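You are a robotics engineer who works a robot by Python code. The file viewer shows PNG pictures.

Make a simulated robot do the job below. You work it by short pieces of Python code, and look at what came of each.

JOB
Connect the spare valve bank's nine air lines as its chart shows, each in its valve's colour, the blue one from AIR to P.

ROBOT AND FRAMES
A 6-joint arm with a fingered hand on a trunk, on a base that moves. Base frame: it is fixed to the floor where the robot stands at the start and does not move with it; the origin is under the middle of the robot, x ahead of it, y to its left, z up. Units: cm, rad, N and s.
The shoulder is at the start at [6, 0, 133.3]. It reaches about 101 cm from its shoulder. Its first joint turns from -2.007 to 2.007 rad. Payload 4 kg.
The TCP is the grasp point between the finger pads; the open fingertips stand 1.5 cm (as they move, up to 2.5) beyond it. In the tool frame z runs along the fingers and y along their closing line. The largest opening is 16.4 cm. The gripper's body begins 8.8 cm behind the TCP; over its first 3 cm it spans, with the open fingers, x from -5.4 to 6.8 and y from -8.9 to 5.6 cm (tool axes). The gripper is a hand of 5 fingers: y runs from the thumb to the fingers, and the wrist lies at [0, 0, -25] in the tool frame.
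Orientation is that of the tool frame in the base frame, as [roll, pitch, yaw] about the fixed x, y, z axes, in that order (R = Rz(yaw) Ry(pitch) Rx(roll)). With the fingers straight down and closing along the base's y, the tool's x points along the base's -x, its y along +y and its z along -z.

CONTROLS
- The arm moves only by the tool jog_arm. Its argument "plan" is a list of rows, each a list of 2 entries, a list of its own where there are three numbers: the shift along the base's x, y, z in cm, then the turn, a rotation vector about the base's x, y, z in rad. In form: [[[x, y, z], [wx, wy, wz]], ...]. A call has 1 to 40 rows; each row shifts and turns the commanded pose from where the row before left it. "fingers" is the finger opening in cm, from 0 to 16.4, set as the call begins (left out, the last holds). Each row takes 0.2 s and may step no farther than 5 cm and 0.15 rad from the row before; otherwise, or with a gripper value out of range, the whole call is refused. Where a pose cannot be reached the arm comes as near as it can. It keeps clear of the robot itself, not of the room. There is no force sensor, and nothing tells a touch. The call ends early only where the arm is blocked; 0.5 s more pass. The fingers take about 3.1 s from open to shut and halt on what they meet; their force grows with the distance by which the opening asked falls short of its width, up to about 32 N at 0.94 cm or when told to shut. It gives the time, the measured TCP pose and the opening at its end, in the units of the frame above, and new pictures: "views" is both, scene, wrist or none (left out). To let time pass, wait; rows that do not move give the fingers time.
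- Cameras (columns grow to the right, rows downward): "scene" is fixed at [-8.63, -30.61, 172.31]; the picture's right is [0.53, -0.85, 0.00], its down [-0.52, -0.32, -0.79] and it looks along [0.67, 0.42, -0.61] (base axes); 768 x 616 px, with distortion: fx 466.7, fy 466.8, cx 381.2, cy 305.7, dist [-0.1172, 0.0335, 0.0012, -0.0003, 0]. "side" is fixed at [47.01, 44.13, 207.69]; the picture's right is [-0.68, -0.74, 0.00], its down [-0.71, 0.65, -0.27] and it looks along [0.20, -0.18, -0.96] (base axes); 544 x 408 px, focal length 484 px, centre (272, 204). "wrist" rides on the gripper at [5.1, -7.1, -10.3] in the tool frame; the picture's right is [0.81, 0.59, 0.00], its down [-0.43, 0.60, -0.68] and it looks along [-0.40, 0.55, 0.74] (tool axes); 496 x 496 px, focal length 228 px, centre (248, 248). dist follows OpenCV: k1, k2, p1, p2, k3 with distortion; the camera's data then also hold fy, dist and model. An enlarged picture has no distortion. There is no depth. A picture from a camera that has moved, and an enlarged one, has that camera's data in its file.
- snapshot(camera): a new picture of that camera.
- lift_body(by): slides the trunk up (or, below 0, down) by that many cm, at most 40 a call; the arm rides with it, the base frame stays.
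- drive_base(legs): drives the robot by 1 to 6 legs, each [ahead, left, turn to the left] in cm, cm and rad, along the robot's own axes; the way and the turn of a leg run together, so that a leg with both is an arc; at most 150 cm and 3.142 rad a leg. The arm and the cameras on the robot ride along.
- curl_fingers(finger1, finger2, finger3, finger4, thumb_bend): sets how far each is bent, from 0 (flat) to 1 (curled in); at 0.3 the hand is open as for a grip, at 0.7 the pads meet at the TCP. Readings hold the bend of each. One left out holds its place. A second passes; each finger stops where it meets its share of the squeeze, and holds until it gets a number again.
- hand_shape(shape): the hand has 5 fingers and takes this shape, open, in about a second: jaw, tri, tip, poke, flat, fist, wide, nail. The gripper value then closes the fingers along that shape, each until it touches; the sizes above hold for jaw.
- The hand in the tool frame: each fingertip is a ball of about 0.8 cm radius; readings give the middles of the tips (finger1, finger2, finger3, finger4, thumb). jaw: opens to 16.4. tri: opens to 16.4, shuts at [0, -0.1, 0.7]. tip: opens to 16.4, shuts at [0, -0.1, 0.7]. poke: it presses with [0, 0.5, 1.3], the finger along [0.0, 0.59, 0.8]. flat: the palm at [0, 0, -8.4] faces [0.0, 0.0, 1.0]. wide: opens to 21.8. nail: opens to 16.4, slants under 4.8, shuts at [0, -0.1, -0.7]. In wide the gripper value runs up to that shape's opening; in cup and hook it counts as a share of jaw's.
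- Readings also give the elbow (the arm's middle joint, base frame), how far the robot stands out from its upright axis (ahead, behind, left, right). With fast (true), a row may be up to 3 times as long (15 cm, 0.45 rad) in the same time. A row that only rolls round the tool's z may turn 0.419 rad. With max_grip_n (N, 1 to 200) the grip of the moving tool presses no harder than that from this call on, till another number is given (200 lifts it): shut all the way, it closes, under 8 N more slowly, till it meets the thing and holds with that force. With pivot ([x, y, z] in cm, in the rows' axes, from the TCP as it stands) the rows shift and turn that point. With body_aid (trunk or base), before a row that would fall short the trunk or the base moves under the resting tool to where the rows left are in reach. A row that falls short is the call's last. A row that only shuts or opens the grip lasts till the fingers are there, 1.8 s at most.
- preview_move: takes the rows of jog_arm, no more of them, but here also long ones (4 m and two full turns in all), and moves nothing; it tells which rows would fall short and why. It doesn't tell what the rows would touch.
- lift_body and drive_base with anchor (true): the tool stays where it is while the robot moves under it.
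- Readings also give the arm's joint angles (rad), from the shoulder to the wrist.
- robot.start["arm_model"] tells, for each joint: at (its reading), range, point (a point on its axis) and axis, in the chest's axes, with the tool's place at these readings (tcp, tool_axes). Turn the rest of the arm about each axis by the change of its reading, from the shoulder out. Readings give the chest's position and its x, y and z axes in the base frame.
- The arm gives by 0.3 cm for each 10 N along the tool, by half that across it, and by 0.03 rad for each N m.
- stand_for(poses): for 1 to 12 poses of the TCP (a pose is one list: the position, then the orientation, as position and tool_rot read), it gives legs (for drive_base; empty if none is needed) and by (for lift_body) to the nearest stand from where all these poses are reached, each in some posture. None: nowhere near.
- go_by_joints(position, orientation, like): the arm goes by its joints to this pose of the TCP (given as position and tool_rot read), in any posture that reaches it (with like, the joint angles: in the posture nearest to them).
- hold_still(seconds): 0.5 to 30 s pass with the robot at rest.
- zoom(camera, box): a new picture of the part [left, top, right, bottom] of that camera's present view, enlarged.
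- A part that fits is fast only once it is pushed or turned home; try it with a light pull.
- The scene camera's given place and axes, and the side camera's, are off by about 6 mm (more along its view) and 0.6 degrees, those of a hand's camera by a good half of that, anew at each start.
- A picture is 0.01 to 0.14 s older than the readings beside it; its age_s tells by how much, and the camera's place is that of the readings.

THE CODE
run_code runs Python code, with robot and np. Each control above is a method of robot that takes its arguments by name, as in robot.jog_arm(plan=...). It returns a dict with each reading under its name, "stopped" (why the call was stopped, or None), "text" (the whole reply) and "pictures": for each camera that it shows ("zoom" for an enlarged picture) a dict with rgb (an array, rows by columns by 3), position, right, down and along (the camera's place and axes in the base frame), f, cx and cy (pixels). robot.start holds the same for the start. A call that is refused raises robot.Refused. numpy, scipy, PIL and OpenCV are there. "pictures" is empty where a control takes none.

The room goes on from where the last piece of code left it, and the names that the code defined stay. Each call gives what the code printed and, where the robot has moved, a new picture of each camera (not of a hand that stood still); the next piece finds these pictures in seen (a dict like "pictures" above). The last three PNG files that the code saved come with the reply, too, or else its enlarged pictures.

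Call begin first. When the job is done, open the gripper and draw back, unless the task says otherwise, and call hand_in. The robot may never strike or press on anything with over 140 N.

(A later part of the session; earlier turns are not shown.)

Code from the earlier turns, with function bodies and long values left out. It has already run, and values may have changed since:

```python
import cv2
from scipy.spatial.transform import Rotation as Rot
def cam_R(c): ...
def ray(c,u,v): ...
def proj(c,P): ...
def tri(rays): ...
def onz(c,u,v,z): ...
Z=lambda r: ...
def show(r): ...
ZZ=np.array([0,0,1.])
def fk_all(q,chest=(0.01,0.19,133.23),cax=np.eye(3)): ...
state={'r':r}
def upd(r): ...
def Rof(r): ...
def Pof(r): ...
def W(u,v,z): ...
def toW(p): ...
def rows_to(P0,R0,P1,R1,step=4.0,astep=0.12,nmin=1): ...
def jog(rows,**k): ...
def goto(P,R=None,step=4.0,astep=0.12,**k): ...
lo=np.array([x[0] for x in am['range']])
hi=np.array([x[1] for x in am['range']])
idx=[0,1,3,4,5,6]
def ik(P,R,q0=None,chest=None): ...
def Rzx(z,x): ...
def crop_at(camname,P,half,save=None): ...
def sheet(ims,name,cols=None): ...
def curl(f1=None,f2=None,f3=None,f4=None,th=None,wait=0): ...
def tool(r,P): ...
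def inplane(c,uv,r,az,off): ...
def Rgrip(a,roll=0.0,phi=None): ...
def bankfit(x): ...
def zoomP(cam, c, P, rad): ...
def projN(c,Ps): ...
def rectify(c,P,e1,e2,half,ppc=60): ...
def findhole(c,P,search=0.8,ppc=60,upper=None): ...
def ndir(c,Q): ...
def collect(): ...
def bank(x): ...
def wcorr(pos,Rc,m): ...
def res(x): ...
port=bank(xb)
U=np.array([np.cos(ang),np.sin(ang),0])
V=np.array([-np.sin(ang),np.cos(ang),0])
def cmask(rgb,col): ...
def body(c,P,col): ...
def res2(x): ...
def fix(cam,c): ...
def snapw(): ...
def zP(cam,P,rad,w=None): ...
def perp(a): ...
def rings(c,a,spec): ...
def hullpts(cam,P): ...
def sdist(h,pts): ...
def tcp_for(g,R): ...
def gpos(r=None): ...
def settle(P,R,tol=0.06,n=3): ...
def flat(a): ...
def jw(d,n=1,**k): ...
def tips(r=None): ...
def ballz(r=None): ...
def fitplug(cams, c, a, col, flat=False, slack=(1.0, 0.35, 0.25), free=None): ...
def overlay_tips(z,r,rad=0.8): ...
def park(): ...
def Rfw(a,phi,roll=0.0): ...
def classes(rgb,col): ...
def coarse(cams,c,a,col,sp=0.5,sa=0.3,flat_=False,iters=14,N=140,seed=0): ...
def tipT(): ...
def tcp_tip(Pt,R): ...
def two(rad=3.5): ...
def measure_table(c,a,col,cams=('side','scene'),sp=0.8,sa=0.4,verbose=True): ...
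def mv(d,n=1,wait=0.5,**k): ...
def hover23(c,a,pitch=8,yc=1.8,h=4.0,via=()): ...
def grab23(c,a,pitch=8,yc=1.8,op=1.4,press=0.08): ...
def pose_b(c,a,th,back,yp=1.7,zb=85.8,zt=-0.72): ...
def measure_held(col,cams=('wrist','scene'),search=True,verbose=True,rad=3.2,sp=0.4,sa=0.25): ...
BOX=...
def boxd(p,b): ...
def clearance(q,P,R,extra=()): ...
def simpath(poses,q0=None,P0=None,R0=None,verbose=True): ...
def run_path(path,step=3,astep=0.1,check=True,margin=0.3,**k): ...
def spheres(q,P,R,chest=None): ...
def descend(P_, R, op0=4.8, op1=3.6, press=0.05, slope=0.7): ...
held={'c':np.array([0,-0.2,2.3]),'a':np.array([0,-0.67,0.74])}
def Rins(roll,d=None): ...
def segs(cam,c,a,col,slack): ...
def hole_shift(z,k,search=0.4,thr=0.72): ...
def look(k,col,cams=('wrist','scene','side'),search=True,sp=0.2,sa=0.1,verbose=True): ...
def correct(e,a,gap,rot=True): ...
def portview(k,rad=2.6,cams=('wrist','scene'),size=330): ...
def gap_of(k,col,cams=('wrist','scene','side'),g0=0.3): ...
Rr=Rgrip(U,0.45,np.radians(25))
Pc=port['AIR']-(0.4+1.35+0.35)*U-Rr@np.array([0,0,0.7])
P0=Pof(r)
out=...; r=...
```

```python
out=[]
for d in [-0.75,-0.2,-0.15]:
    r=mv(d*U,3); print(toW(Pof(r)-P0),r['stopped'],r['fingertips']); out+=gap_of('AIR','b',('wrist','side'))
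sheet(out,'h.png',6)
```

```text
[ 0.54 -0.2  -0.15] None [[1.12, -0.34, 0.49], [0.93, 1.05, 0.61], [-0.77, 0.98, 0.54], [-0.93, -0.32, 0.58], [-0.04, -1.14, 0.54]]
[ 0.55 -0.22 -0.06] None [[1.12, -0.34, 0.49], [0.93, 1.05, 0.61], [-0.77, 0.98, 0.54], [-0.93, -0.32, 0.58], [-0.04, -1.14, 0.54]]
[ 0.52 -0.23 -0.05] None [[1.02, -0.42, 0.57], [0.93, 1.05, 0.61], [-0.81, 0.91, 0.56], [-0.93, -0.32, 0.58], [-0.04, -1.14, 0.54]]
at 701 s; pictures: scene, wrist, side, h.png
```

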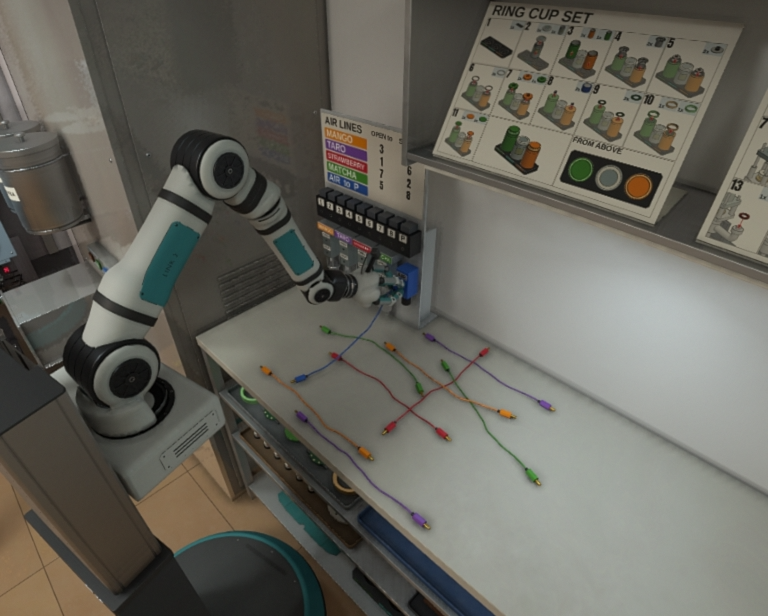

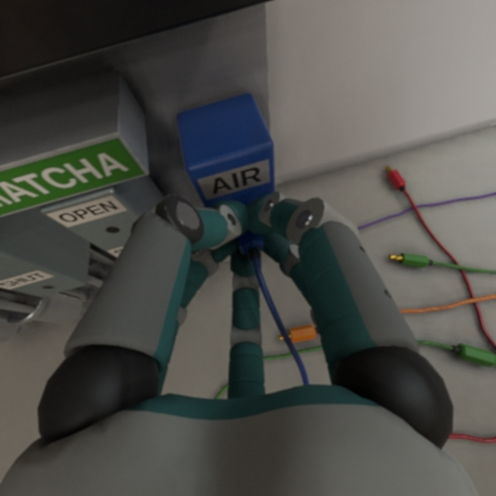

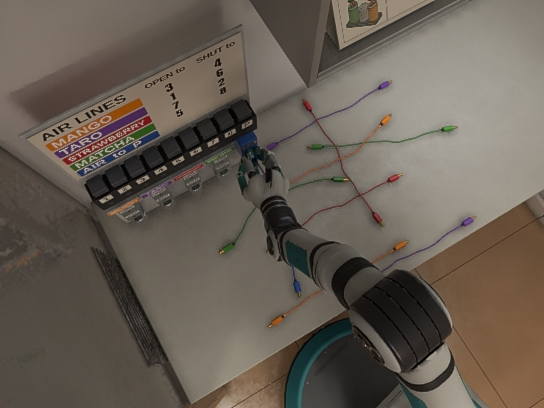

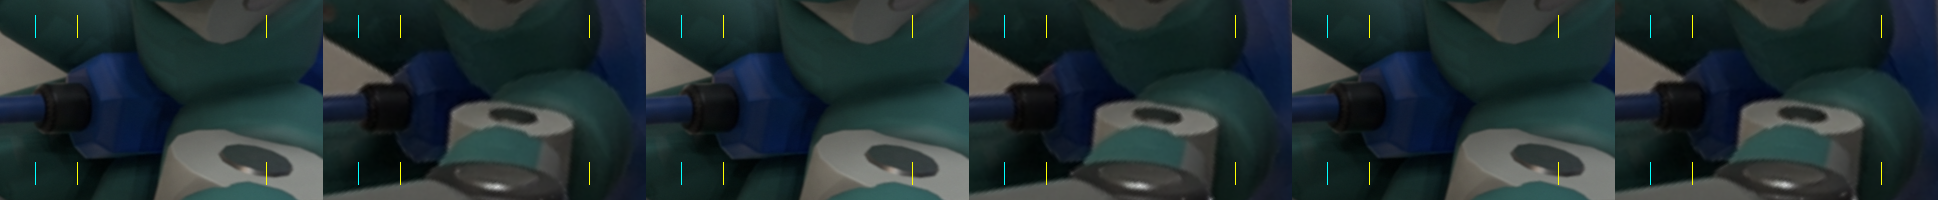

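```python
r=mv(0.5*U,2); r=mv([0,0,0],1,fingers=3.4)
r=mv(W(-4,0,2.5),5); ims=gap_of('AIR','b'); r=mv(W(-4,0,4),3)
done={'AIR':'b'}
def feas(c,a,th,q0=None):
    P_,Rb=pose_b(c,a,th,0.7,zb=85.9,zt=0.7); best=None
    ch=np.array(state['r']['chest position'])
    for zc in [146,139,133,127,121,115]:
        chest=np.r_[ch[:2],zc]; q,e=ik(P_,Rb,q0=[0,1.2,0,1.3,-1.0,0.9,-0.5] if q0 is None else q0,chest=chest)
        m=min(np.min(hi[idx]-q[idx]),np.min(q[idx]-lo[idx]),q[3]-0.3)
        if e<0.02 and (best is None or m>best[0]): best=(m,zc,q)
    return best,toW(P_-25*Rb[:,2])
for (u_,v_,psi) in [(46,36,90),(46,50,90),(46,66,90),(48,25,65),(48,40,65),(48,55,65),(52,20,45),(52,50,45),(56,17,15),(56,48,15)]:
    a=-V*np.cos(np.radians(psi))-U*np.sin(np.radians(psi)); o=[]
    for th in (48,40):
        b_,wr=feas(W(u_,v_,85.7),a,th); o.append('th%d: '%th+('none' if b_ is None else 'm %.2f zc %d q %s'%(b_[0],b_[1],b_[2][3:]))+' wr_u %.0f'%wr[0])
    print(u_,v_,psi,' | '.join(o))
sheet(ims,'h.png',3)
```

```text
46 36 90 th48: m 0.04 zc 139 q [1.09 0.01 1.37 0.01] wr_u 65 | th40: m 0.26 zc 139 q [1.29 0.01 1.15 0.01] wr_u 62
46 50 90 th48: none wr_u 65 | th40: m 0.22 zc 139 q [1.2  0.18 1.2  0.13] wr_u 62
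46 66 90 th48: none wr_u 65 | th40: m 0.06 zc 133 q [1.03 0.32 1.35 0.32] wr_u 62
48 25 65 th48: m 0.07 zc 139 q [ 1.08 -0.36  1.34 -0.24] wr_u 65 | th40: m 0.28 zc 139 q [ 1.26 -0.34  1.13 -0.24] wr_u 62
48 40 65 th48: m 0.00 zc 133 q [ 1.17 -0.17  1.41 -0.12] wr_u 65 | th40: m 0.22 zc 139 q [ 1.21 -0.16  1.19 -0.12] wr_u 62
48 55 65 th48: none wr_u 65 | th40: m 0.06 zc 139 q [ 0.95 -0.    1.35  0.  ] wr_u 62
52 20 45 th48: m 0.15 zc 139 q [ 1.06 -0.61  1.26 -0.41] wr_u 65 | th40: m 0.33 zc 139 q [ 1.22 -0.58  1.08 -0.42] wr_u 63
52 50 45 th48: none wr_u 65 | th40: m 0.07 zc 133 q [ 1.09 -0.24  1.34 -0.23] wr_u 63
56 17 15 th48: m 0.40 zc 139 q [ 1.28 -1.01  1.01 -0.49] wr_u 61 | th40: m 0.55 zc 139 q [ 1.37 -0.97  0.86 -0.53] wr_u 60
56 48 15 th48: m 0.05 zc 133 q [ 1.03 -0.58  1.36 -0.47] wr_u 61 | th40: m 0.24 zc 139 q [ 1.04 -0.54  1.18 -0.47] wr_u 60
at 708 s; pictures: scene, wrist, side, h.png
```

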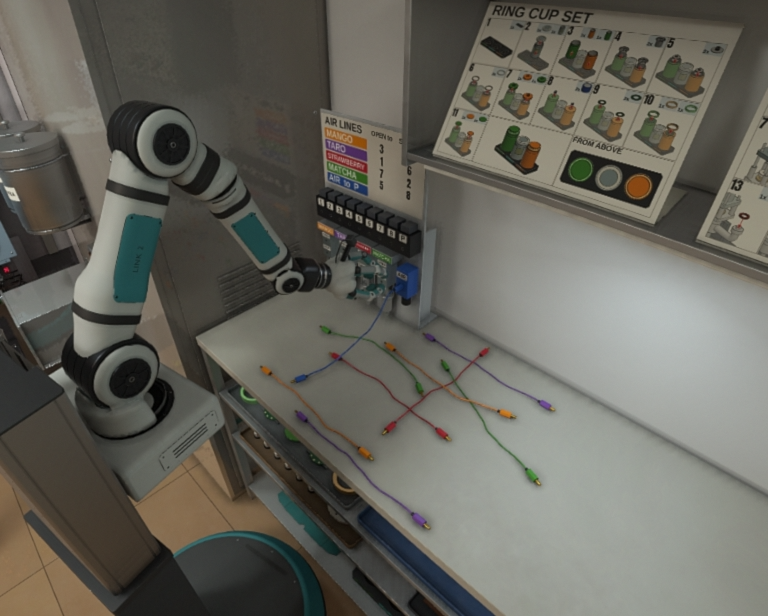

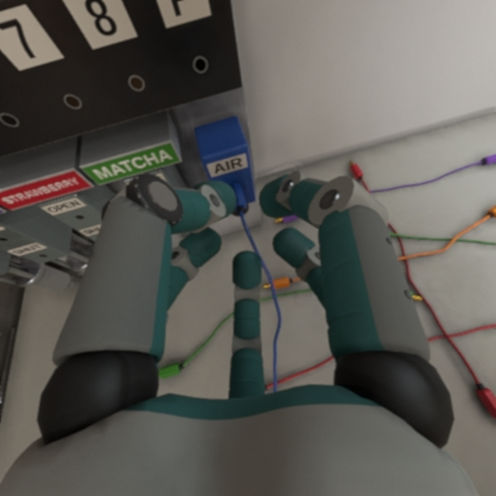

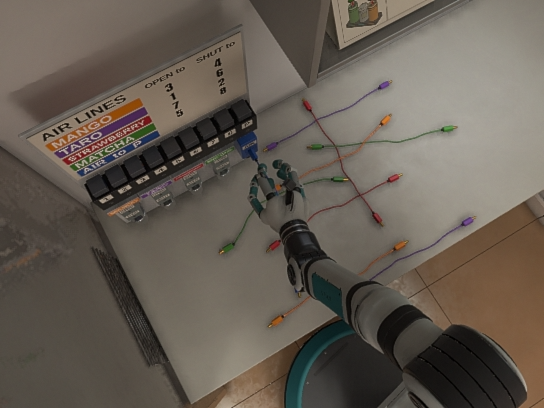

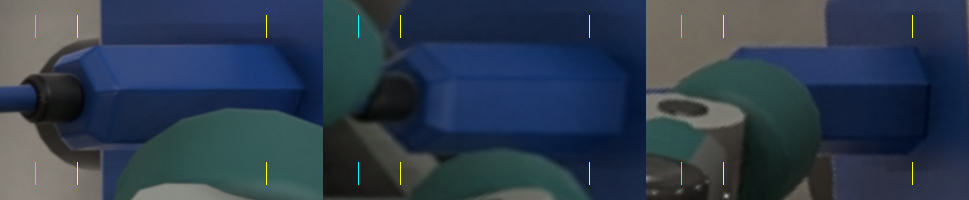

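```python
import inspect
a_=robot.snapshot(camera='scene'); b_=robot.snapshot(camera='side')
print(state['r']['text'])
z1=robot.zoom(camera='scene',box=[180,80,680,480]); 
sheet([z1['pictures']['zoom']['rgb']],'a.png'); 
z2=robot.zoom(camera='side',box=[100,20,540,350]); 
sheet([z2['pictures']['zoom']['rgb']],'b.png')
sheet([a_['pictures']['scene']['rgb'],b_['pictures']['side']['rgb']],'c.png')
```

```text
t: 708.2
position: [72.4, 21.26, 108.3]
tool_rot: [-2.014, -0.455, -1.782]
gripper_width: 3.33
shape: jaw
bend: [0.61, 0.62, 0.61, 0.62, 0.62]
fingertips: [[2.41, -0.79, 0.75], [1.48, 2.04, 0.75], [-1.43, 1.92, 0.68], [-2.36, -0.82, 0.77], [-0.04, -2.47, 0.75]]
joint angles: [0.07, 0.398, 0.0, 2.283, -2.67, 0.752, -0.714]
elbow: [29.76, 32.14, 152.62]
trunk travel left (down, up): [-74.1, 24.9]
robot x, y, heading: [6.89, 33.31, -0.001]
stands out: [68.9, 32.3, 30.8, 30.8]
chest position: [6.67, 33.39, 121.52]
chest axes: [[1.0, -0.0029, -0.0012], [0.0029, 1.0, -0.0007], [0.0013, 0.0007, 1.0]]
at 708 s; pictures: a.png, b.png, c.png
```

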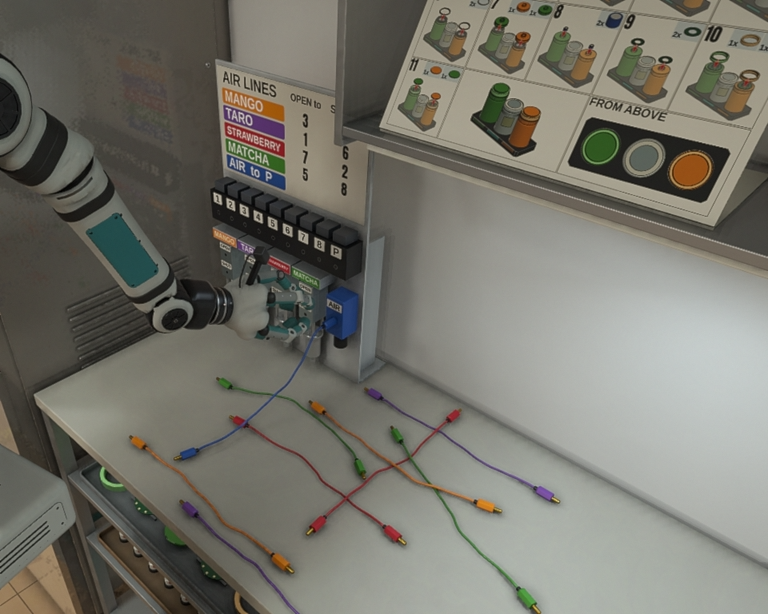

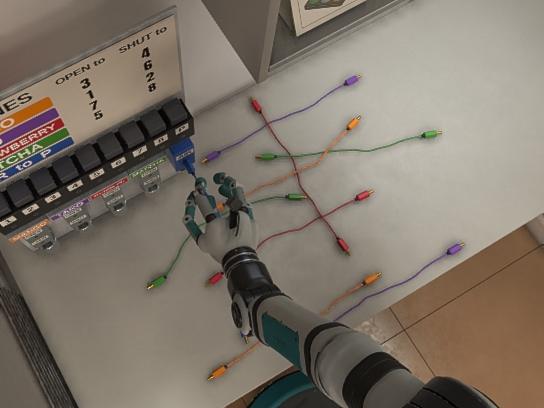

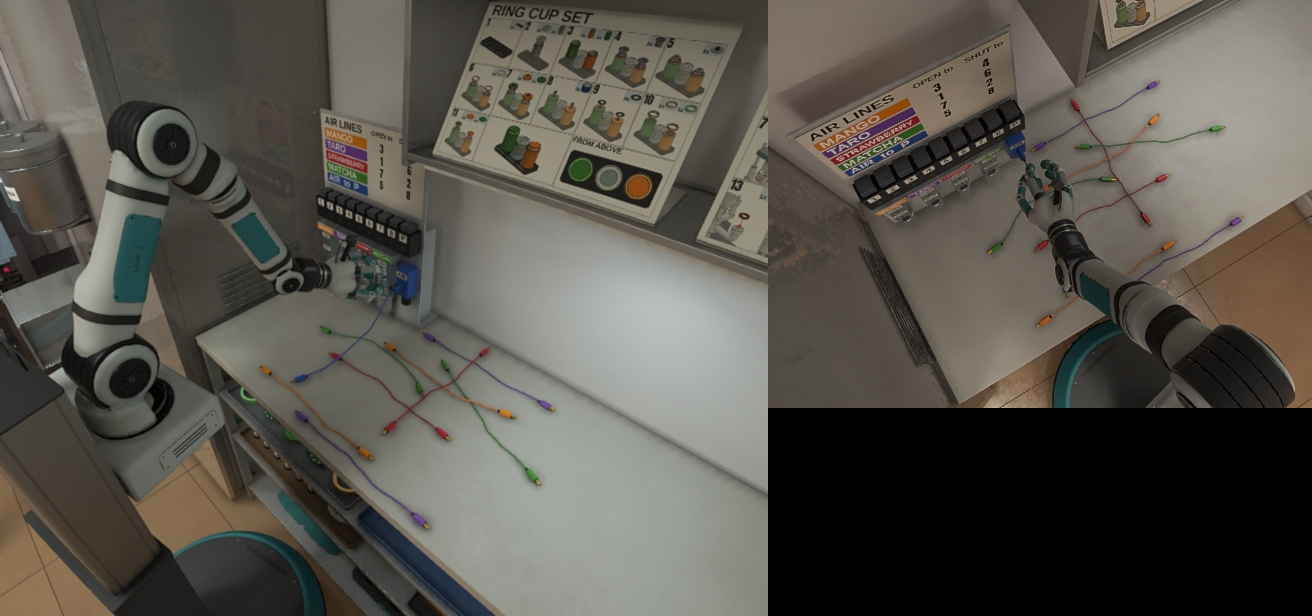

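```python
print(lo,hi,U,V); print(BOX)
c,a,ims=measure_table(W(45,36,85.72),-U+0.4*V,'b',cams=('scene',),sp=1.2,sa=0.4)
sheet(ims,'h.png')
```

```text
[-1.95 -0.31  0.    0.03 -2.86 -1.41 -3.  ] [1.95 2.71 0.   2.57 2.86 1.41 3.  ] [ 0.98 -0.21  0.  ] [0.21 0.98 0.  ]
{'bank': ((76.25, 33.8, 85), (92, 71, 118)), 'sol': ((76.8, 33.8, 118), (92, 71, 121)), 'chart': ((80.5, 32.5, 85), (92, 72, 142)), 'wall': ((91, -100, 0), (120, 200, 250)), 'fridge': ((27, 78.3, 0), (120, 200, 250)), 'shelf': ((66, -100, 138), (120, 29.5, 200)), 'table': ((33, -100, 0), (120, 78, 85))}
plug [44.26 41.38 85.72] [-0.96  0.28 -0.02] [(164, 60)] score 4.8
at 708 s; pictures: h.png
```

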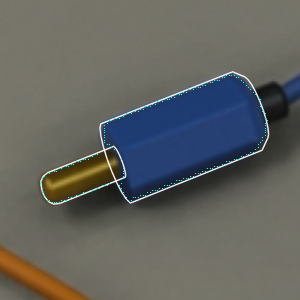

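```python
cb,ab=c,a
Rhome=Rgrip(-V,0,np.radians(42)); Phome=W(52,20,106)
Rmid=Rgrip(U*0.6-V*0.8,0.2,np.radians(35))
def nail_pose(c,a,sign,z=85.2):
    R=Rzx(-ZZ,sign*flat(a)); return np.r_[c[:2],z]-R@np.array([0,-0.1,0]),R
print(toW(Pof(state['r'])))
path=[(W(60,32,110),Rof(state['r'])),(W(56,24,110),Rmid),(Phome,Rhome)]
q,_,_=simpath(path)
for s in (1,-1):
    P_,R_=nail_pose(cb,ab,s); P2,R2=nail_pose(W(53,22,0),-V,s)
    print(s); simpath([(P_+15*ZZ,R_),(P_,R_),(P_+5*ZZ,R_),(P2+5*ZZ,R2),(P2,R2),(P2+12*ZZ,R2),(Phome,Rhome)],q0=q,P0=Phome,R0=Rhome)
```

```text
[ 66.2   36.22 108.3 ]
  q [ 0.16  0.24  0.    2.48 -2.81  0.77 -0.64] worst 0.00 maxstep 0.05 min|q6| 0.76 clear 9.6 tip4-bank
  q [ 0.04  0.3   0.    2.2  -1.42  0.91 -1.04] worst 0.00 maxstep 0.12 min|q6| 0.76 clear 9.6 tip4-bank
  q [ 0.14  0.44  0.    2.03 -1.01  1.06 -0.8 ] worst 0.00 maxstep 0.12 min|q6| 0.76 clear 9.6 tip4-bank
1
  q [ 0.05  0.23  0.    2.26 -0.    0.65 -1.13] worst 0.00 maxstep 0.11 min|q6| 0.65 clear 14.1 tip3-table
  q [ 0.05  0.63  0.    2.21 -0.    0.3  -1.13] worst 0.00 maxstep 0.11 min|q6| 0.30 clear -0.9 tip3-table
  q [ 0.05  0.49  0.    2.25 -0.    0.4  -1.13] worst 0.00 maxstep 0.11 min|q6| 0.30 clear -0.9 tip3-table
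  q [ 0.39  0.64  0.    1.99 -0.3   0.49 -3.  ] worst 4.85 maxstep 0.11 min|q6| 0.30 clear -0.9 tip3-table
  q [ 0.4   0.75  0.    1.96 -0.31  0.4  -3.  ] worst 4.85 maxstep 0.11 min|q6| 0.30 clear -0.9 tip3-table
  q [ 0.37  0.48  0.    2.01 -0.27  0.62 -3.  ] worst 5.71 maxstep 0.11 min|q6| 0.30 clear -0.9 tip3-table
  q [ 0.14  0.44  0.    2.03 -1.01  1.06 -0.8 ] worst 5.71 maxstep 0.16 min|q6| 0.30 clear -0.9 tip3-table
-1
  q [-0.05  0.24  0.    2.55 -1.16  0.14 -3.  ] worst 11.47 maxstep 0.16 min|q6| 0.14 clear 14.1 tip3-table
  q [ 0.03  0.64  0.    2.35 -1.25  0.04 -3.  ] worst 11.47 maxstep 0.16 min|q6| 0.04 clear -0.9 tip3-table
  q [ 0.01  0.5   0.    2.43 -1.23  0.06 -3.  ] worst 11.47 maxstep 0.16 min|q6| 0.04 clear -0.9 tip3-table
  q [ 0.35  0.62  0.    2.01 -2.86 -0.44 -3.  ] worst 18.85 maxstep 1.29 min|q6| 0.00 clear -0.9 tip3-table
  q [ 0.33  0.74  0.    2.   -2.86 -0.33 -3.  ] worst 18.85 maxstep 1.29 min|q6| 0.00 clear -0.9 tip3-table
  q [ 0.37  0.48  0.    1.99 -2.86 -0.63 -3.  ] worst 18.97 maxstep 1.29 min|q6| 0.00 clear -0.9 tip3-table
  q [-0.13  0.53  0.    1.85 -2.86 -1.41 -3.  ] worst 59.51 maxstep 1.29 min|q6| 0.00 clear -0.9 tip3-table
at 708 s; pictures: none, as the robot has not moved
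```

```python
def fkq(q):
    r=state['r']; p,R,_,_=fk_all(q,np.array(r['chest position']),r['chest axes']); return p,R
def solve(P,R,q5=-0.5,q7s=(-2,0,2),near=None):
    r=state['r']; qc=np.array(r['joint angles']); best=None
    for q7 in q7s:
        q,e=ik(P,R,[qc[0],0.6,0,1.8,q5,0.8,q7])
        if e<0.03 and q[5]>0:
            d=abs(q[6]-(qc[6] if near is None else near))
            if best is None or d<best[0]: best=(d,q)
    return None if best is None else best[1]
def jpath(P,R,q1=None,q0=None):
    r=state['r']; q0=np.array(r['joint angles']) if q0 is None else q0
    if q1 is None: q1=solve(P,R)
    n=int(np.ceil(np.abs(q1-q0).max()/0.25))+1
    o=[fkq(q0+(q1-q0)*t) for t in np.arange(1,n)/n]
    return o+[(P,R)]
r=run_path(path,step=3,astep=0.1)
P_,R_=nail_pose(cb,ab,-1); q1=solve(P_+12*ZZ,R_); print(q1)
jp=jpath(P_+12*ZZ,R_,q1); simpath(jp)
print([toW(p).round(0) for p,_ in jp])
```

```text
[ 0.05  0.3   0.    2.27 -0.    0.57  2.01]
  q [ 0.13  0.43  0.    2.05 -0.94  1.02 -0.58] worst 0.00 maxstep 0.06 min|q6| 1.02 clear 17.2 tip1-table
  q [ 0.13  0.42  0.    2.06 -0.86  0.98 -0.36] worst 0.00 maxstep 0.06 min|q6| 0.98 clear 16.0 tip1-table
  q [ 0.12  0.4   0.    2.08 -0.78  0.95 -0.15] worst 0.00 maxstep 0.06 min|q6| 0.95 clear 14.9 tip1-table
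  q [ 0.11  0.39  0.    2.1  -0.71  0.91  0.07] worst 0.00 maxstep 0.06 min|q6| 0.91 clear 14.1 tip1-table
  q [ 0.11  0.38  0.    2.12 -0.63  0.87  0.28] worst 0.00 maxstep 0.06 min|q6| 0.87 clear 13.4 tip1-table
  q [ 0.1   0.37  0.    2.14 -0.55  0.83  0.5 ] worst 0.00 maxstep 0.06 min|q6| 0.83 clear 12.8 tip0-table
  q [ 0.09  0.36  0.    2.16 -0.47  0.8   0.72] worst 0.00 maxstep 0.06 min|q6| 0.80 clear 12.2 tip0-table
  q [ 0.09  0.35  0.    2.17 -0.39  0.76  0.93] worst 0.00 maxstep 0.06 min|q6| 0.76 clear 11.7 tip0-table
  q [ 0.08  0.34  0.    2.19 -0.31  0.72  1.15] worst 0.00 maxstep 0.06 min|q6| 0.72 clear 11.4 tip0-table
  q [ 0.07  0.33  0.    2.21 -0.24  0.68  1.36] worst 0.00 maxstep 0.06 min|q6| 0.68 clear 11.3 tip0-table
  q [ 0.07  0.32  0.    2.23 -0.16  0.65  1.58] worst 0.00 maxstep 0.06 min|q6| 0.65 clear 11.2 tip0-table
  q [ 0.06  0.31  0.    2.25 -0.08  0.61  1.79] worst 0.00 maxstep 0.06 min|q6| 0.61 clear 11.1 tip4-table
  q [ 0.05  0.3   0.    2.27 -0.    0.57  2.01] worst 0.00 maxstep 0.06 min|q6| 0.57 clear 11.1 tip4-table
[array([ 51.,  21., 105.]), array([ 50.,  23., 103.]), array([ 49.,  25., 102.]), array([ 48.,  26., 101.]), array([ 47.,  28., 100.]), array([ 47.,  30., 100.]), array([46., 32., 99.]), array([46., 34., 98.]), array([45., 35., 98.]), array([45., 37., 98.]), array([45., 38., 97.]), array([44., 40., 97.]), array([44., 41., 97.])]
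at 713 s; pictures: scene, wrist, side
```

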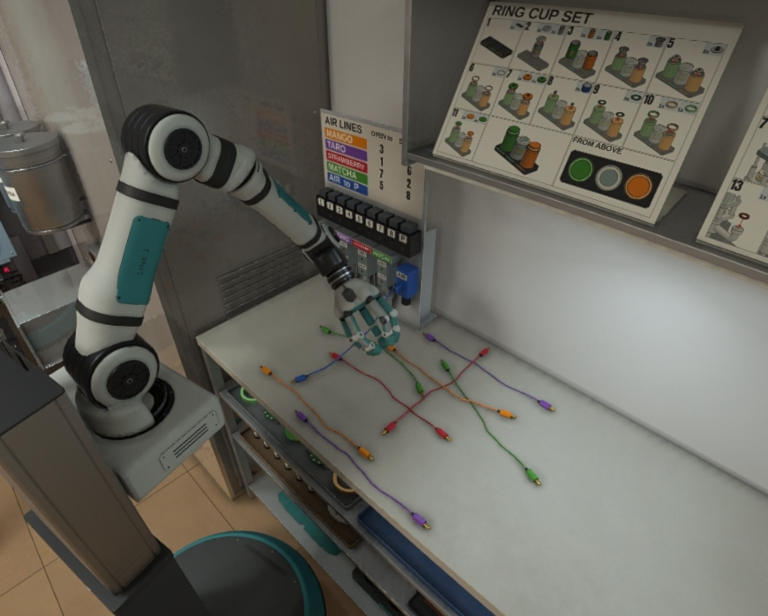

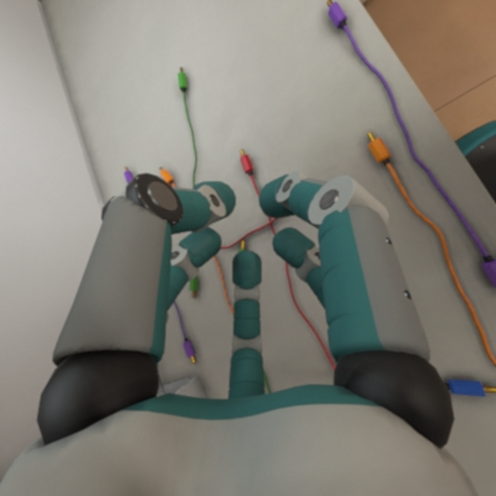

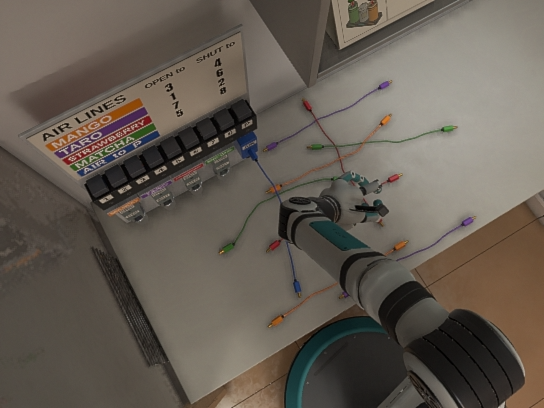

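```python
r=run_path(jp,step=3,astep=0.12)
r=upd(robot.hand_shape(shape='nail')); r=mv([0,0,0],1,fingers=3.4,max_grip_n=5); show(r)
r=run_path([(P_+5*ZZ,R_)]); r=settle(P_+5*ZZ,R_,n=1)
c,a,ims=measure_table(cb,ab,'b',cams=('wrist','scene'),sp=0.3,sa=0.1)
sheet(ims,'h.png')
```

```text
t 725.5 pos [52.11, 30.89, 97.25] rot [3.142, -0.003, -0.496] w 3.42 stop None
  bend [0.0, 0.68, 0.68, 0.0, 0.56] tips [[11.02, -3.46, -0.79], [1.47, 2.07, -0.8], [-1.39, 1.91, -0.79], [-11.13, -3.59, -0.88], [0.03, -2.49, -0.79]]
  q [0.059, 0.302, 0.0, 2.265, -0.002, 0.572, 2.005]
plug [44.12 41.41 85.73] [-0.96  0.27 -0.01] [(243, 0), (144, 54)] score 8.2
at 728 s; pictures: scene, wrist, side, h.png
```

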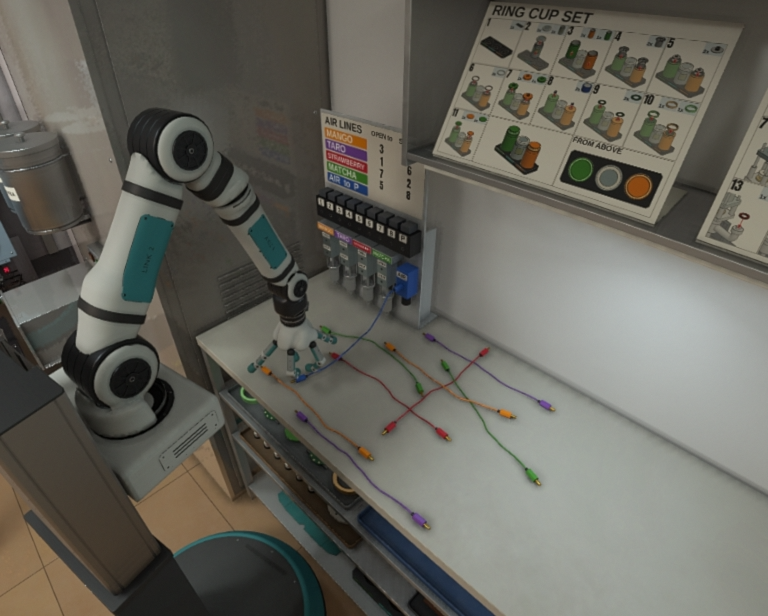

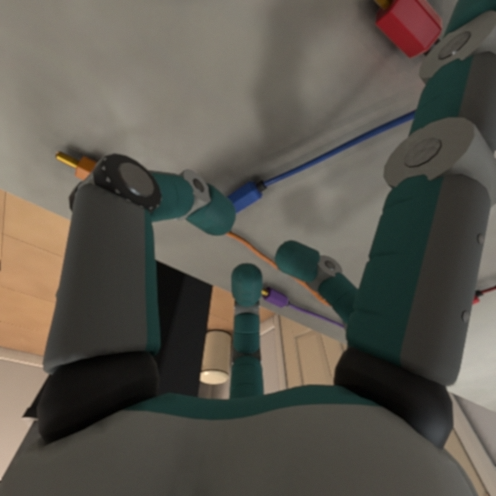

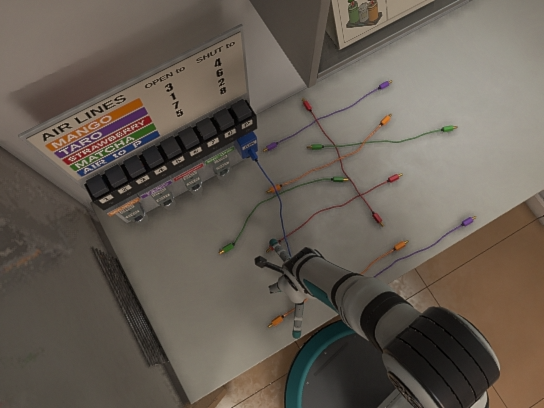

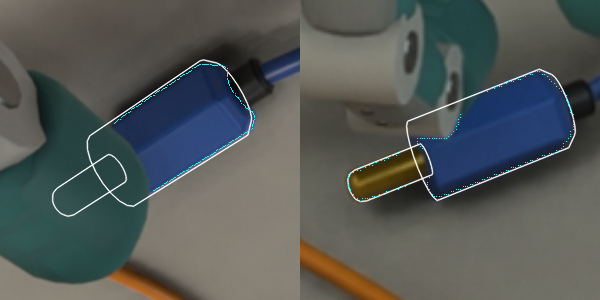

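```python
def Rz(d): return Rot.from_rotvec(ZZ*np.radians(d)).as_matrix()
def nail_down(P_,R_,op=3.4):
    r=run_path([(P_+2.5*ZZ,R_)],step=1.5,astep=0.08,margin=-2,fingers=op); r=settle(P_+2.5*ZZ,R_,n=1)
    e=Pof(r)-P_; r=mv([-e[0],-e[1],0.5-e[2]],3); e=Pof(r)-P_; r=mv(-e,2)
    print('down',toW(Pof(r)-P_),ballz())
    r=mv([0,0,0],1,fingers=0,max_grip_n=5); print('w',r['gripper_width'],r['bend'])
    r=mv([0,0,3.2],4); print('w',r['gripper_width'])
    return r
cb,ab=c,a
P_,R_=nail_pose(cb,Rz(15)@ab,-1); P_=P_+R_@np.array([0,0.25,0])
print([toW(P_+R_@np.array(t)) for t in state['r']['fingertips']])
r=nail_down(P_,R_)
sheet(two(),'h.png')
```

```text
[array([55.2 , 44.44, 86.03]), array([45.62, 38.98, 86.  ]), array([42.64, 39.09, 86.06]), array([33.02, 44.76, 86.08]), array([44.17, 43.55, 85.99])]
down [ 0.03 -0.07  0.13] [1.15 1.13 1.19 1.22 1.12]
w 1.57 [0.13, 0.72, 0.74, 0.12, 0.6]
w 1.38
at 737 s; pictures: scene, wrist, side, h.png
```

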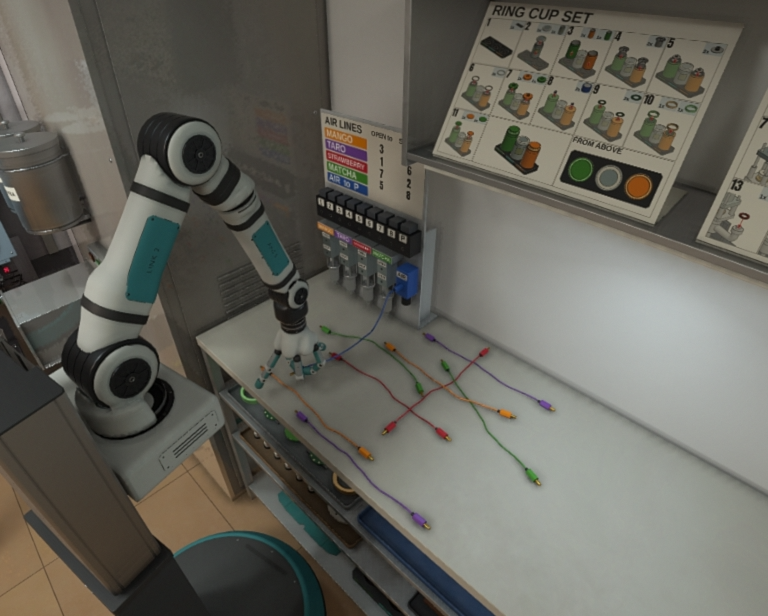

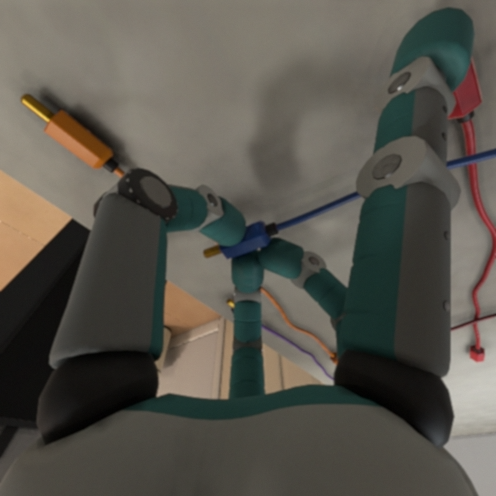

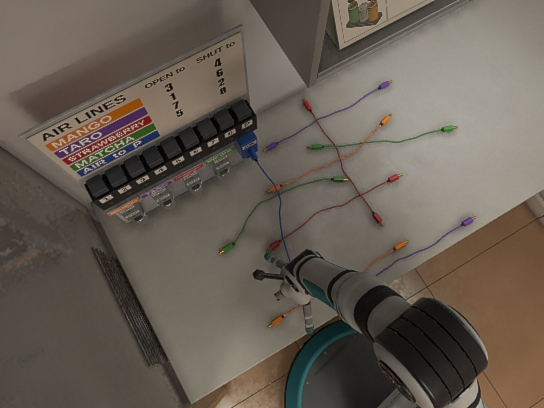

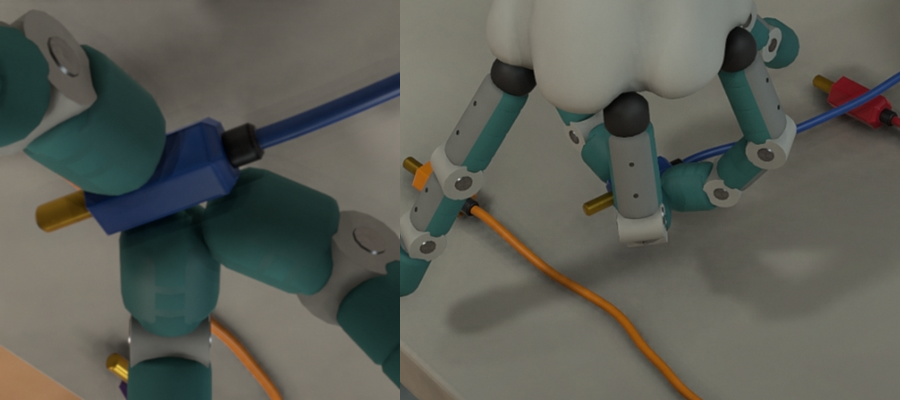

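```python
def nail_release(P2,R2,op=3.6):
    r=run_path([(P2+0.35*ZZ,R2)],step=1.0,margin=-2); r=upd(robot.hold_still(seconds=0.5))
    r=mv([0,0,0],2,fingers=op); r=mv([0,0,6],3); return r
P2,R2=nail_pose(W(51,28,0),-V+0.1*U,-1)
r=run_path([(P2+3.3*ZZ,R2)],step=1.5,astep=0.1); print(r['gripper_width'])
r=nail_release(P2,R2)
r=run_path([(Pof(r)+6*ZZ,R2)]); r=upd(robot.hand_shape(shape='jaw')); r=mv([0,0,0],1,fingers=4.8,max_grip_n=8)
c,a,ims=measure_table(W(51,28,0),-V,'b',cams=('scene',),sp=0.8,sa=0.4)
sheet(ims,'h.png')
```

```text
1.35
plug [50.45 27.99 85.72] [-0.42 -0.91 -0.02] [(165, 45)] score 5.0
at 751 s; pictures: scene, wrist, side, h.png
```

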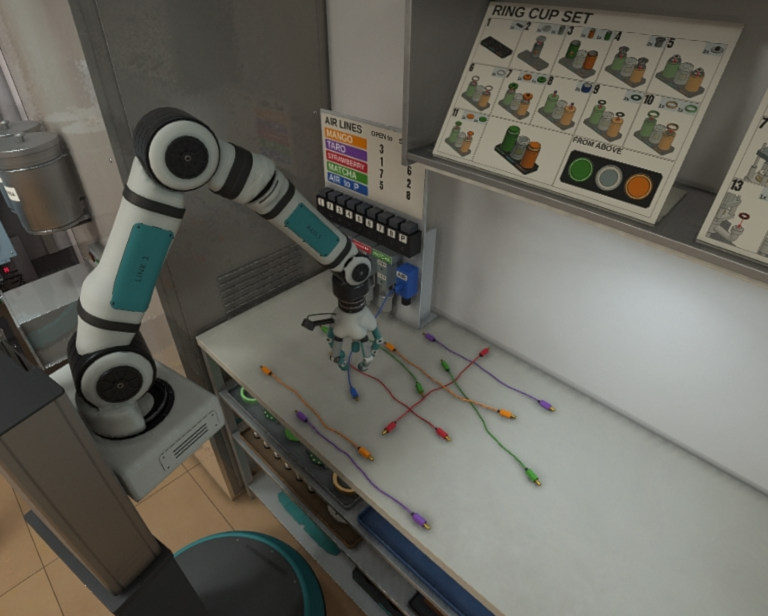

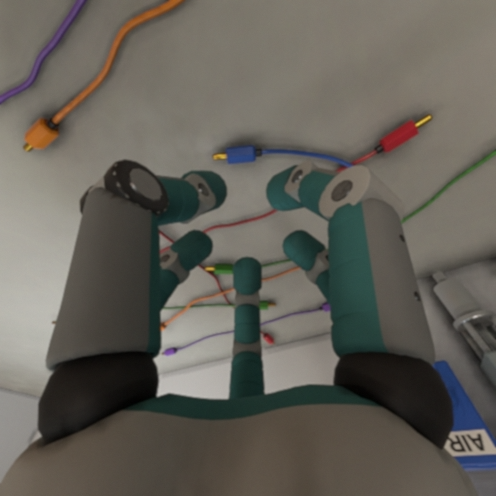

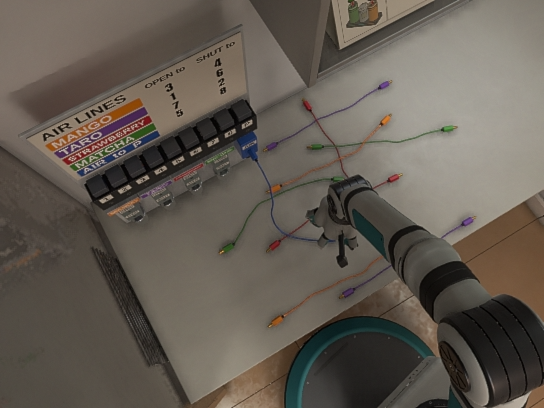

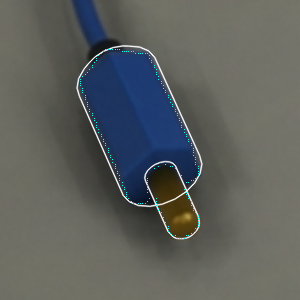

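```python
cb,ab=c,a
print(feas(cb,ab,48))
P_,Rb=pose_b(cb,ab,48,0.7,zb=85.9,zt=0.7)
q1=solve(P_+10*ZZ,Rb,q5=-1); print(q1)
jp=jpath(P_+10*ZZ,Rb,q1)
simpath(jp+[(P_+4*ZZ,Rb),(P_,Rb)])
```

```text
((np.float64(0.3288279501947444), 139, array([ 0.03,  1.42,  0.  ,  1.35, -0.76,  1.08, -0.34])), array([ 58.21,  44.96, 104.36]))
[ 0.03  0.75  0.    1.76 -0.69  1.28 -0.52]
  q [ 0.28  0.51  0.    1.98 -0.17  0.81 -0.33] worst 0.00 maxstep 0.04 min|q6| 0.69 clear 9.8 tip1-table
  q [ 0.2   0.59  0.    1.9  -0.34  0.97 -0.39] worst 0.00 maxstep 0.04 min|q6| 0.69 clear 8.8 tip1-table
  q [ 0.11  0.67  0.    1.83 -0.52  1.12 -0.46] worst 0.00 maxstep 0.04 min|q6| 0.69 clear 8.8 tip1-table
  q [ 0.03  0.75  0.    1.76 -0.69  1.28 -0.52] worst 0.00 maxstep 0.04 min|q6| 0.69 clear 8.8 tip1-table
  q [ 0.03  0.88  0.    1.72 -0.71  1.21 -0.46] worst 0.00 maxstep 0.04 min|q6| 0.69 clear 4.0 tip1-table
  q [ 0.03  0.97  0.    1.68 -0.72  1.17 -0.43] worst 0.00 maxstep 0.05 min|q6| 0.69 clear -0.0 tip1-table
at 751 s; pictures: none, as the robot has not moved
```

```python
def scoop_approach(c,a,col,th=48,back=0.7,cams=('wrist','scene'),q5=-1,hi_=10):
    P_,Rb=pose_b(c,a,th,back,zb=85.9,zt=0.7)
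    q1=solve(P_+hi_*ZZ,Rb,q5=q5)
    run_path(jpath(P_+hi_*ZZ,Rb,q1),step=3,astep=0.12,fingers=4.8,max_grip_n=8)
    run_path([(P_+4.5*ZZ,Rb)],step=2); settle(P_+4.5*ZZ,Rb,n=1)
    return measure_table(c,a,col,cams=cams,sp=0.3,sa=0.1)
def scoop(c,a,col,th=48,back=0.7):
    P_,Rb=pose_b(c,a,th,back,zb=85.9,zt=0.7)
    descend(P_,Rb,slope=np.sin(np.radians(th)))
    r=mv([0,0,-0.4],2,fingers=2.0,max_grip_n=8); r=mv([0,0,-0.2],1,fingers=0.0); print('w',r['gripper_width'],r['bend'])
    r=mv([0,0,3],6); print('w',r['gripper_width'],r['bend'])
    held['c']=np.array([0,0.5,2.3]); held['a']=np.array([0,-0.6,0.8])
    return measure_held(col)
c,a,ims=scoop_approach(cb,ab,'b')
c2,a2,ims2,zs=scoop(c,a,'b')
sheet(ims+ims2+two(),'h.png',4)
```

```text
plug [50.38 27.94 85.75] [-0.42 -0.91 -0.03] [(221, 112), (162, 44)] score 9.4
down [-0.02  0.01  0.18] [3.04 0.9  0.78 2.96 4.25]
w 0.0 [0.65, 0.64, 0.63, 0.65, 0.7]
w 0.0 [0.69, 0.66, 0.65, 0.67, 0.7]
held c [-0.02  0.34  2.04] phi 37.5 yaw 0.4 [(0, 68), (96, 46)] score 4.1 | tip W [48.66 24.45 88.33] [-0.43 -0.9  -0.08]
at 772 s; pictures: scene, wrist, side, h.png
```

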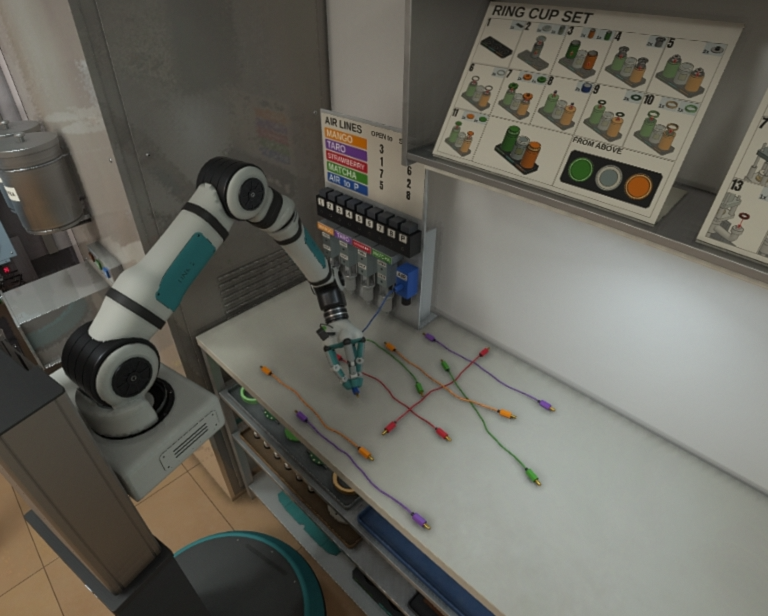

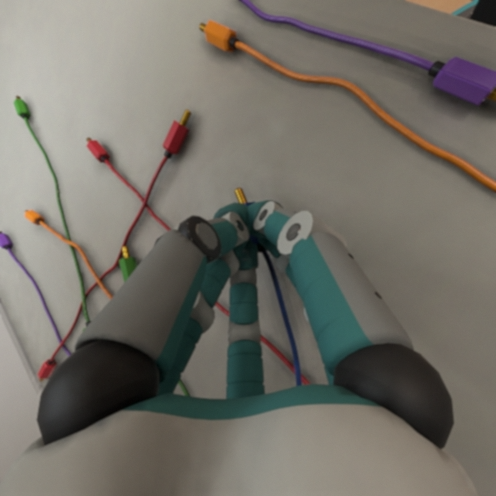

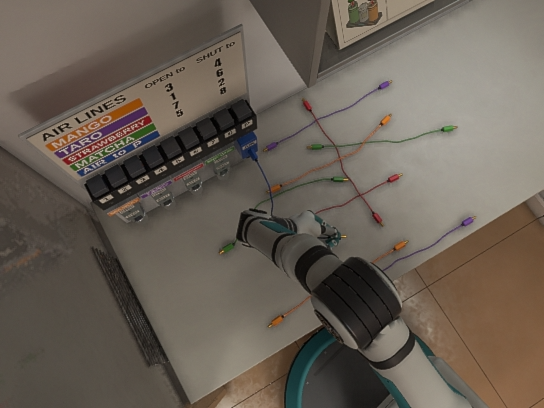

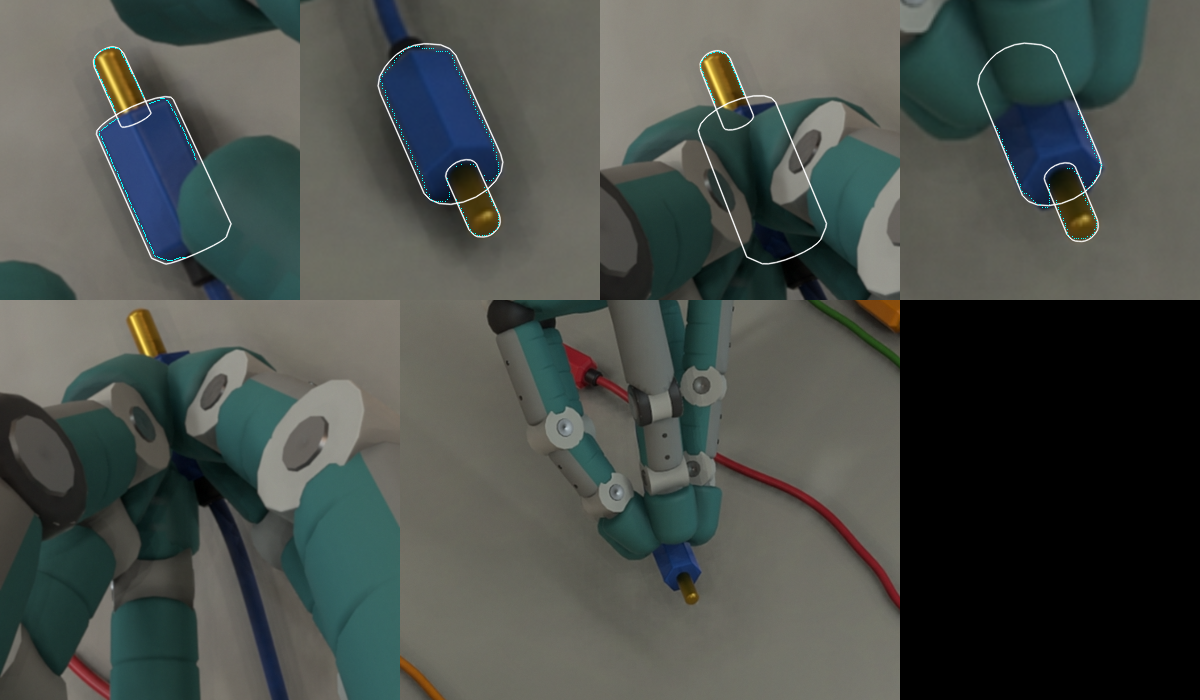

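```python
roll=0.3
R1=Rins(roll); Rm=Rins(0.2,U*0.6-V*0.8); R0=Rins(0.0,-V)
path=[(tcp_tip(W(54,25,98),R0),R0),(tcp_tip(W(62,28,108),Rm),Rm),(tcp_tip(port['P']-7*U,R1),R1),(tcp_tip(port['P']-3*U,R1),R1)]
simpath(path)
r=run_path(path,step=2,astep=0.08); r=upd(robot.hold_still(seconds=0.7))
e,a,ims,zs=look('P','b',sp=0.4,sa=0.2)
sheet(ims+[cv2.resize(z['rgb'],(400,400*z['rgb'].shape[0]//z['rgb'].shape[1])) for z in zs],'h.png',3)
```

```text
q [-0.06  0.68  0.    1.89 -0.99  1.16 -0.61] worst 0.00 maxstep 0.05 min|q6| 1.16 clear 4.9 tip2-table
  q [-0.09  0.4   0.    2.02 -1.24  0.98 -1.13] worst 0.00 maxstep 0.07 min|q6| 0.98 clear 4.9 tip2-table
  q [ 0.07  0.17  0.    2.22 -2.07  0.33 -1.2 ] worst 0.00 maxstep 0.11 min|q6| 0.33 clear 4.9 tip2-table
  q [ 0.08  0.26  0.    2.09 -2.    0.31 -1.29] worst 0.00 maxstep 0.11 min|q6| 0.31 clear 4.9 tip2-table
tip-hole [-2.98  0.17  0.03] dir deg v 1.1 z 9.7 [(0, 73), (22, 39), (0, 74)] sc 1.1 wr0.17 sc0.01 si0.01  offs 0.02 | c_t [-0.04  0.66  2.32]
at 781 s; pictures: scene, wrist, side, h.png
```

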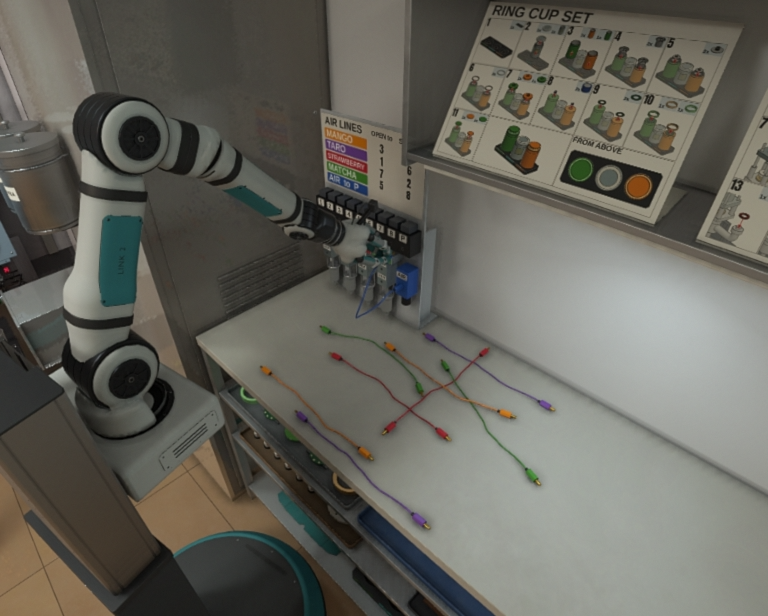

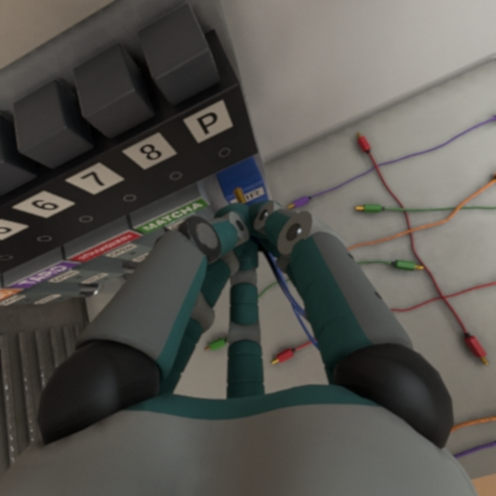

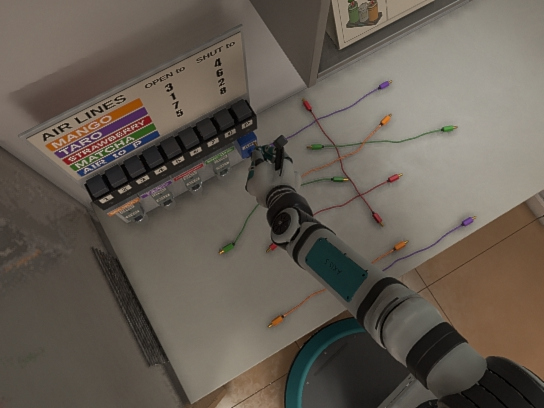

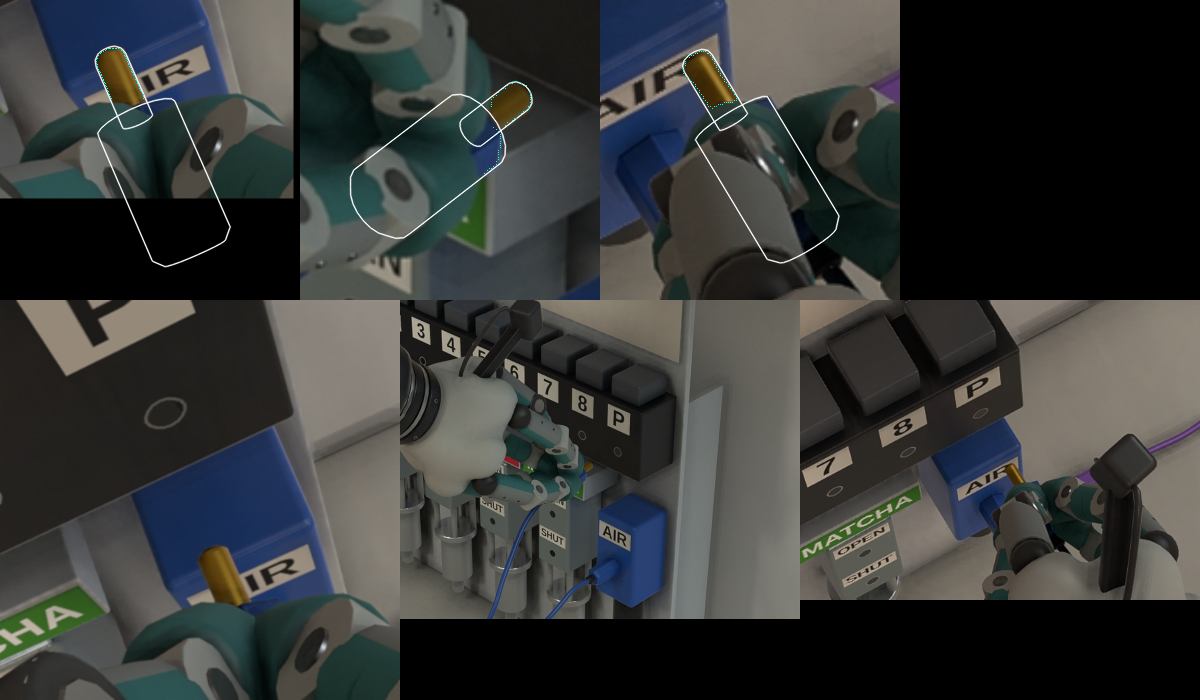

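```python
IM=[]
for gap,rot in [(1.3,True),(0.5,True),(0.3,False)]:
    correct(e,a,gap,rot); e,a,ims,zs=look('P','b',search=False); IM+=ims
print(state['r']['joint angles'])
sheet(IM,'h.png',3)
```

```text
tip-hole [-1.31 -0.1  -0.  ] dir deg v -0.7 z -2.1 [(0, 71), (21, 35), (0, 0)] sc 0.0 wr0.06 sc0.00 si0.01  offs 0.01 | c_t [-0.1   0.59  2.28]
tip-hole [-0.48  0.14 -0.07] dir deg v 1.0 z -1.9 [(0, 70), (19, 32), (0, 20)] sc 0.0 wr0.09 sc0.01 si0.01  offs 0.01 | c_t [-0.12  0.47  2.3 ]
tip-hole [-0.25 -0.07 -0.06] dir deg v 0.8 z -1.0 [(0, 71), (18, 31), (0, 20)] sc 0.0 wr0.11  offs 0.02 | c_t [-0.13  0.58  2.45]
[0.101, 0.328, 0.0, 1.904, -1.121, 0.283, -2.203]
at 792 s; pictures: scene, wrist, side, h.png
```

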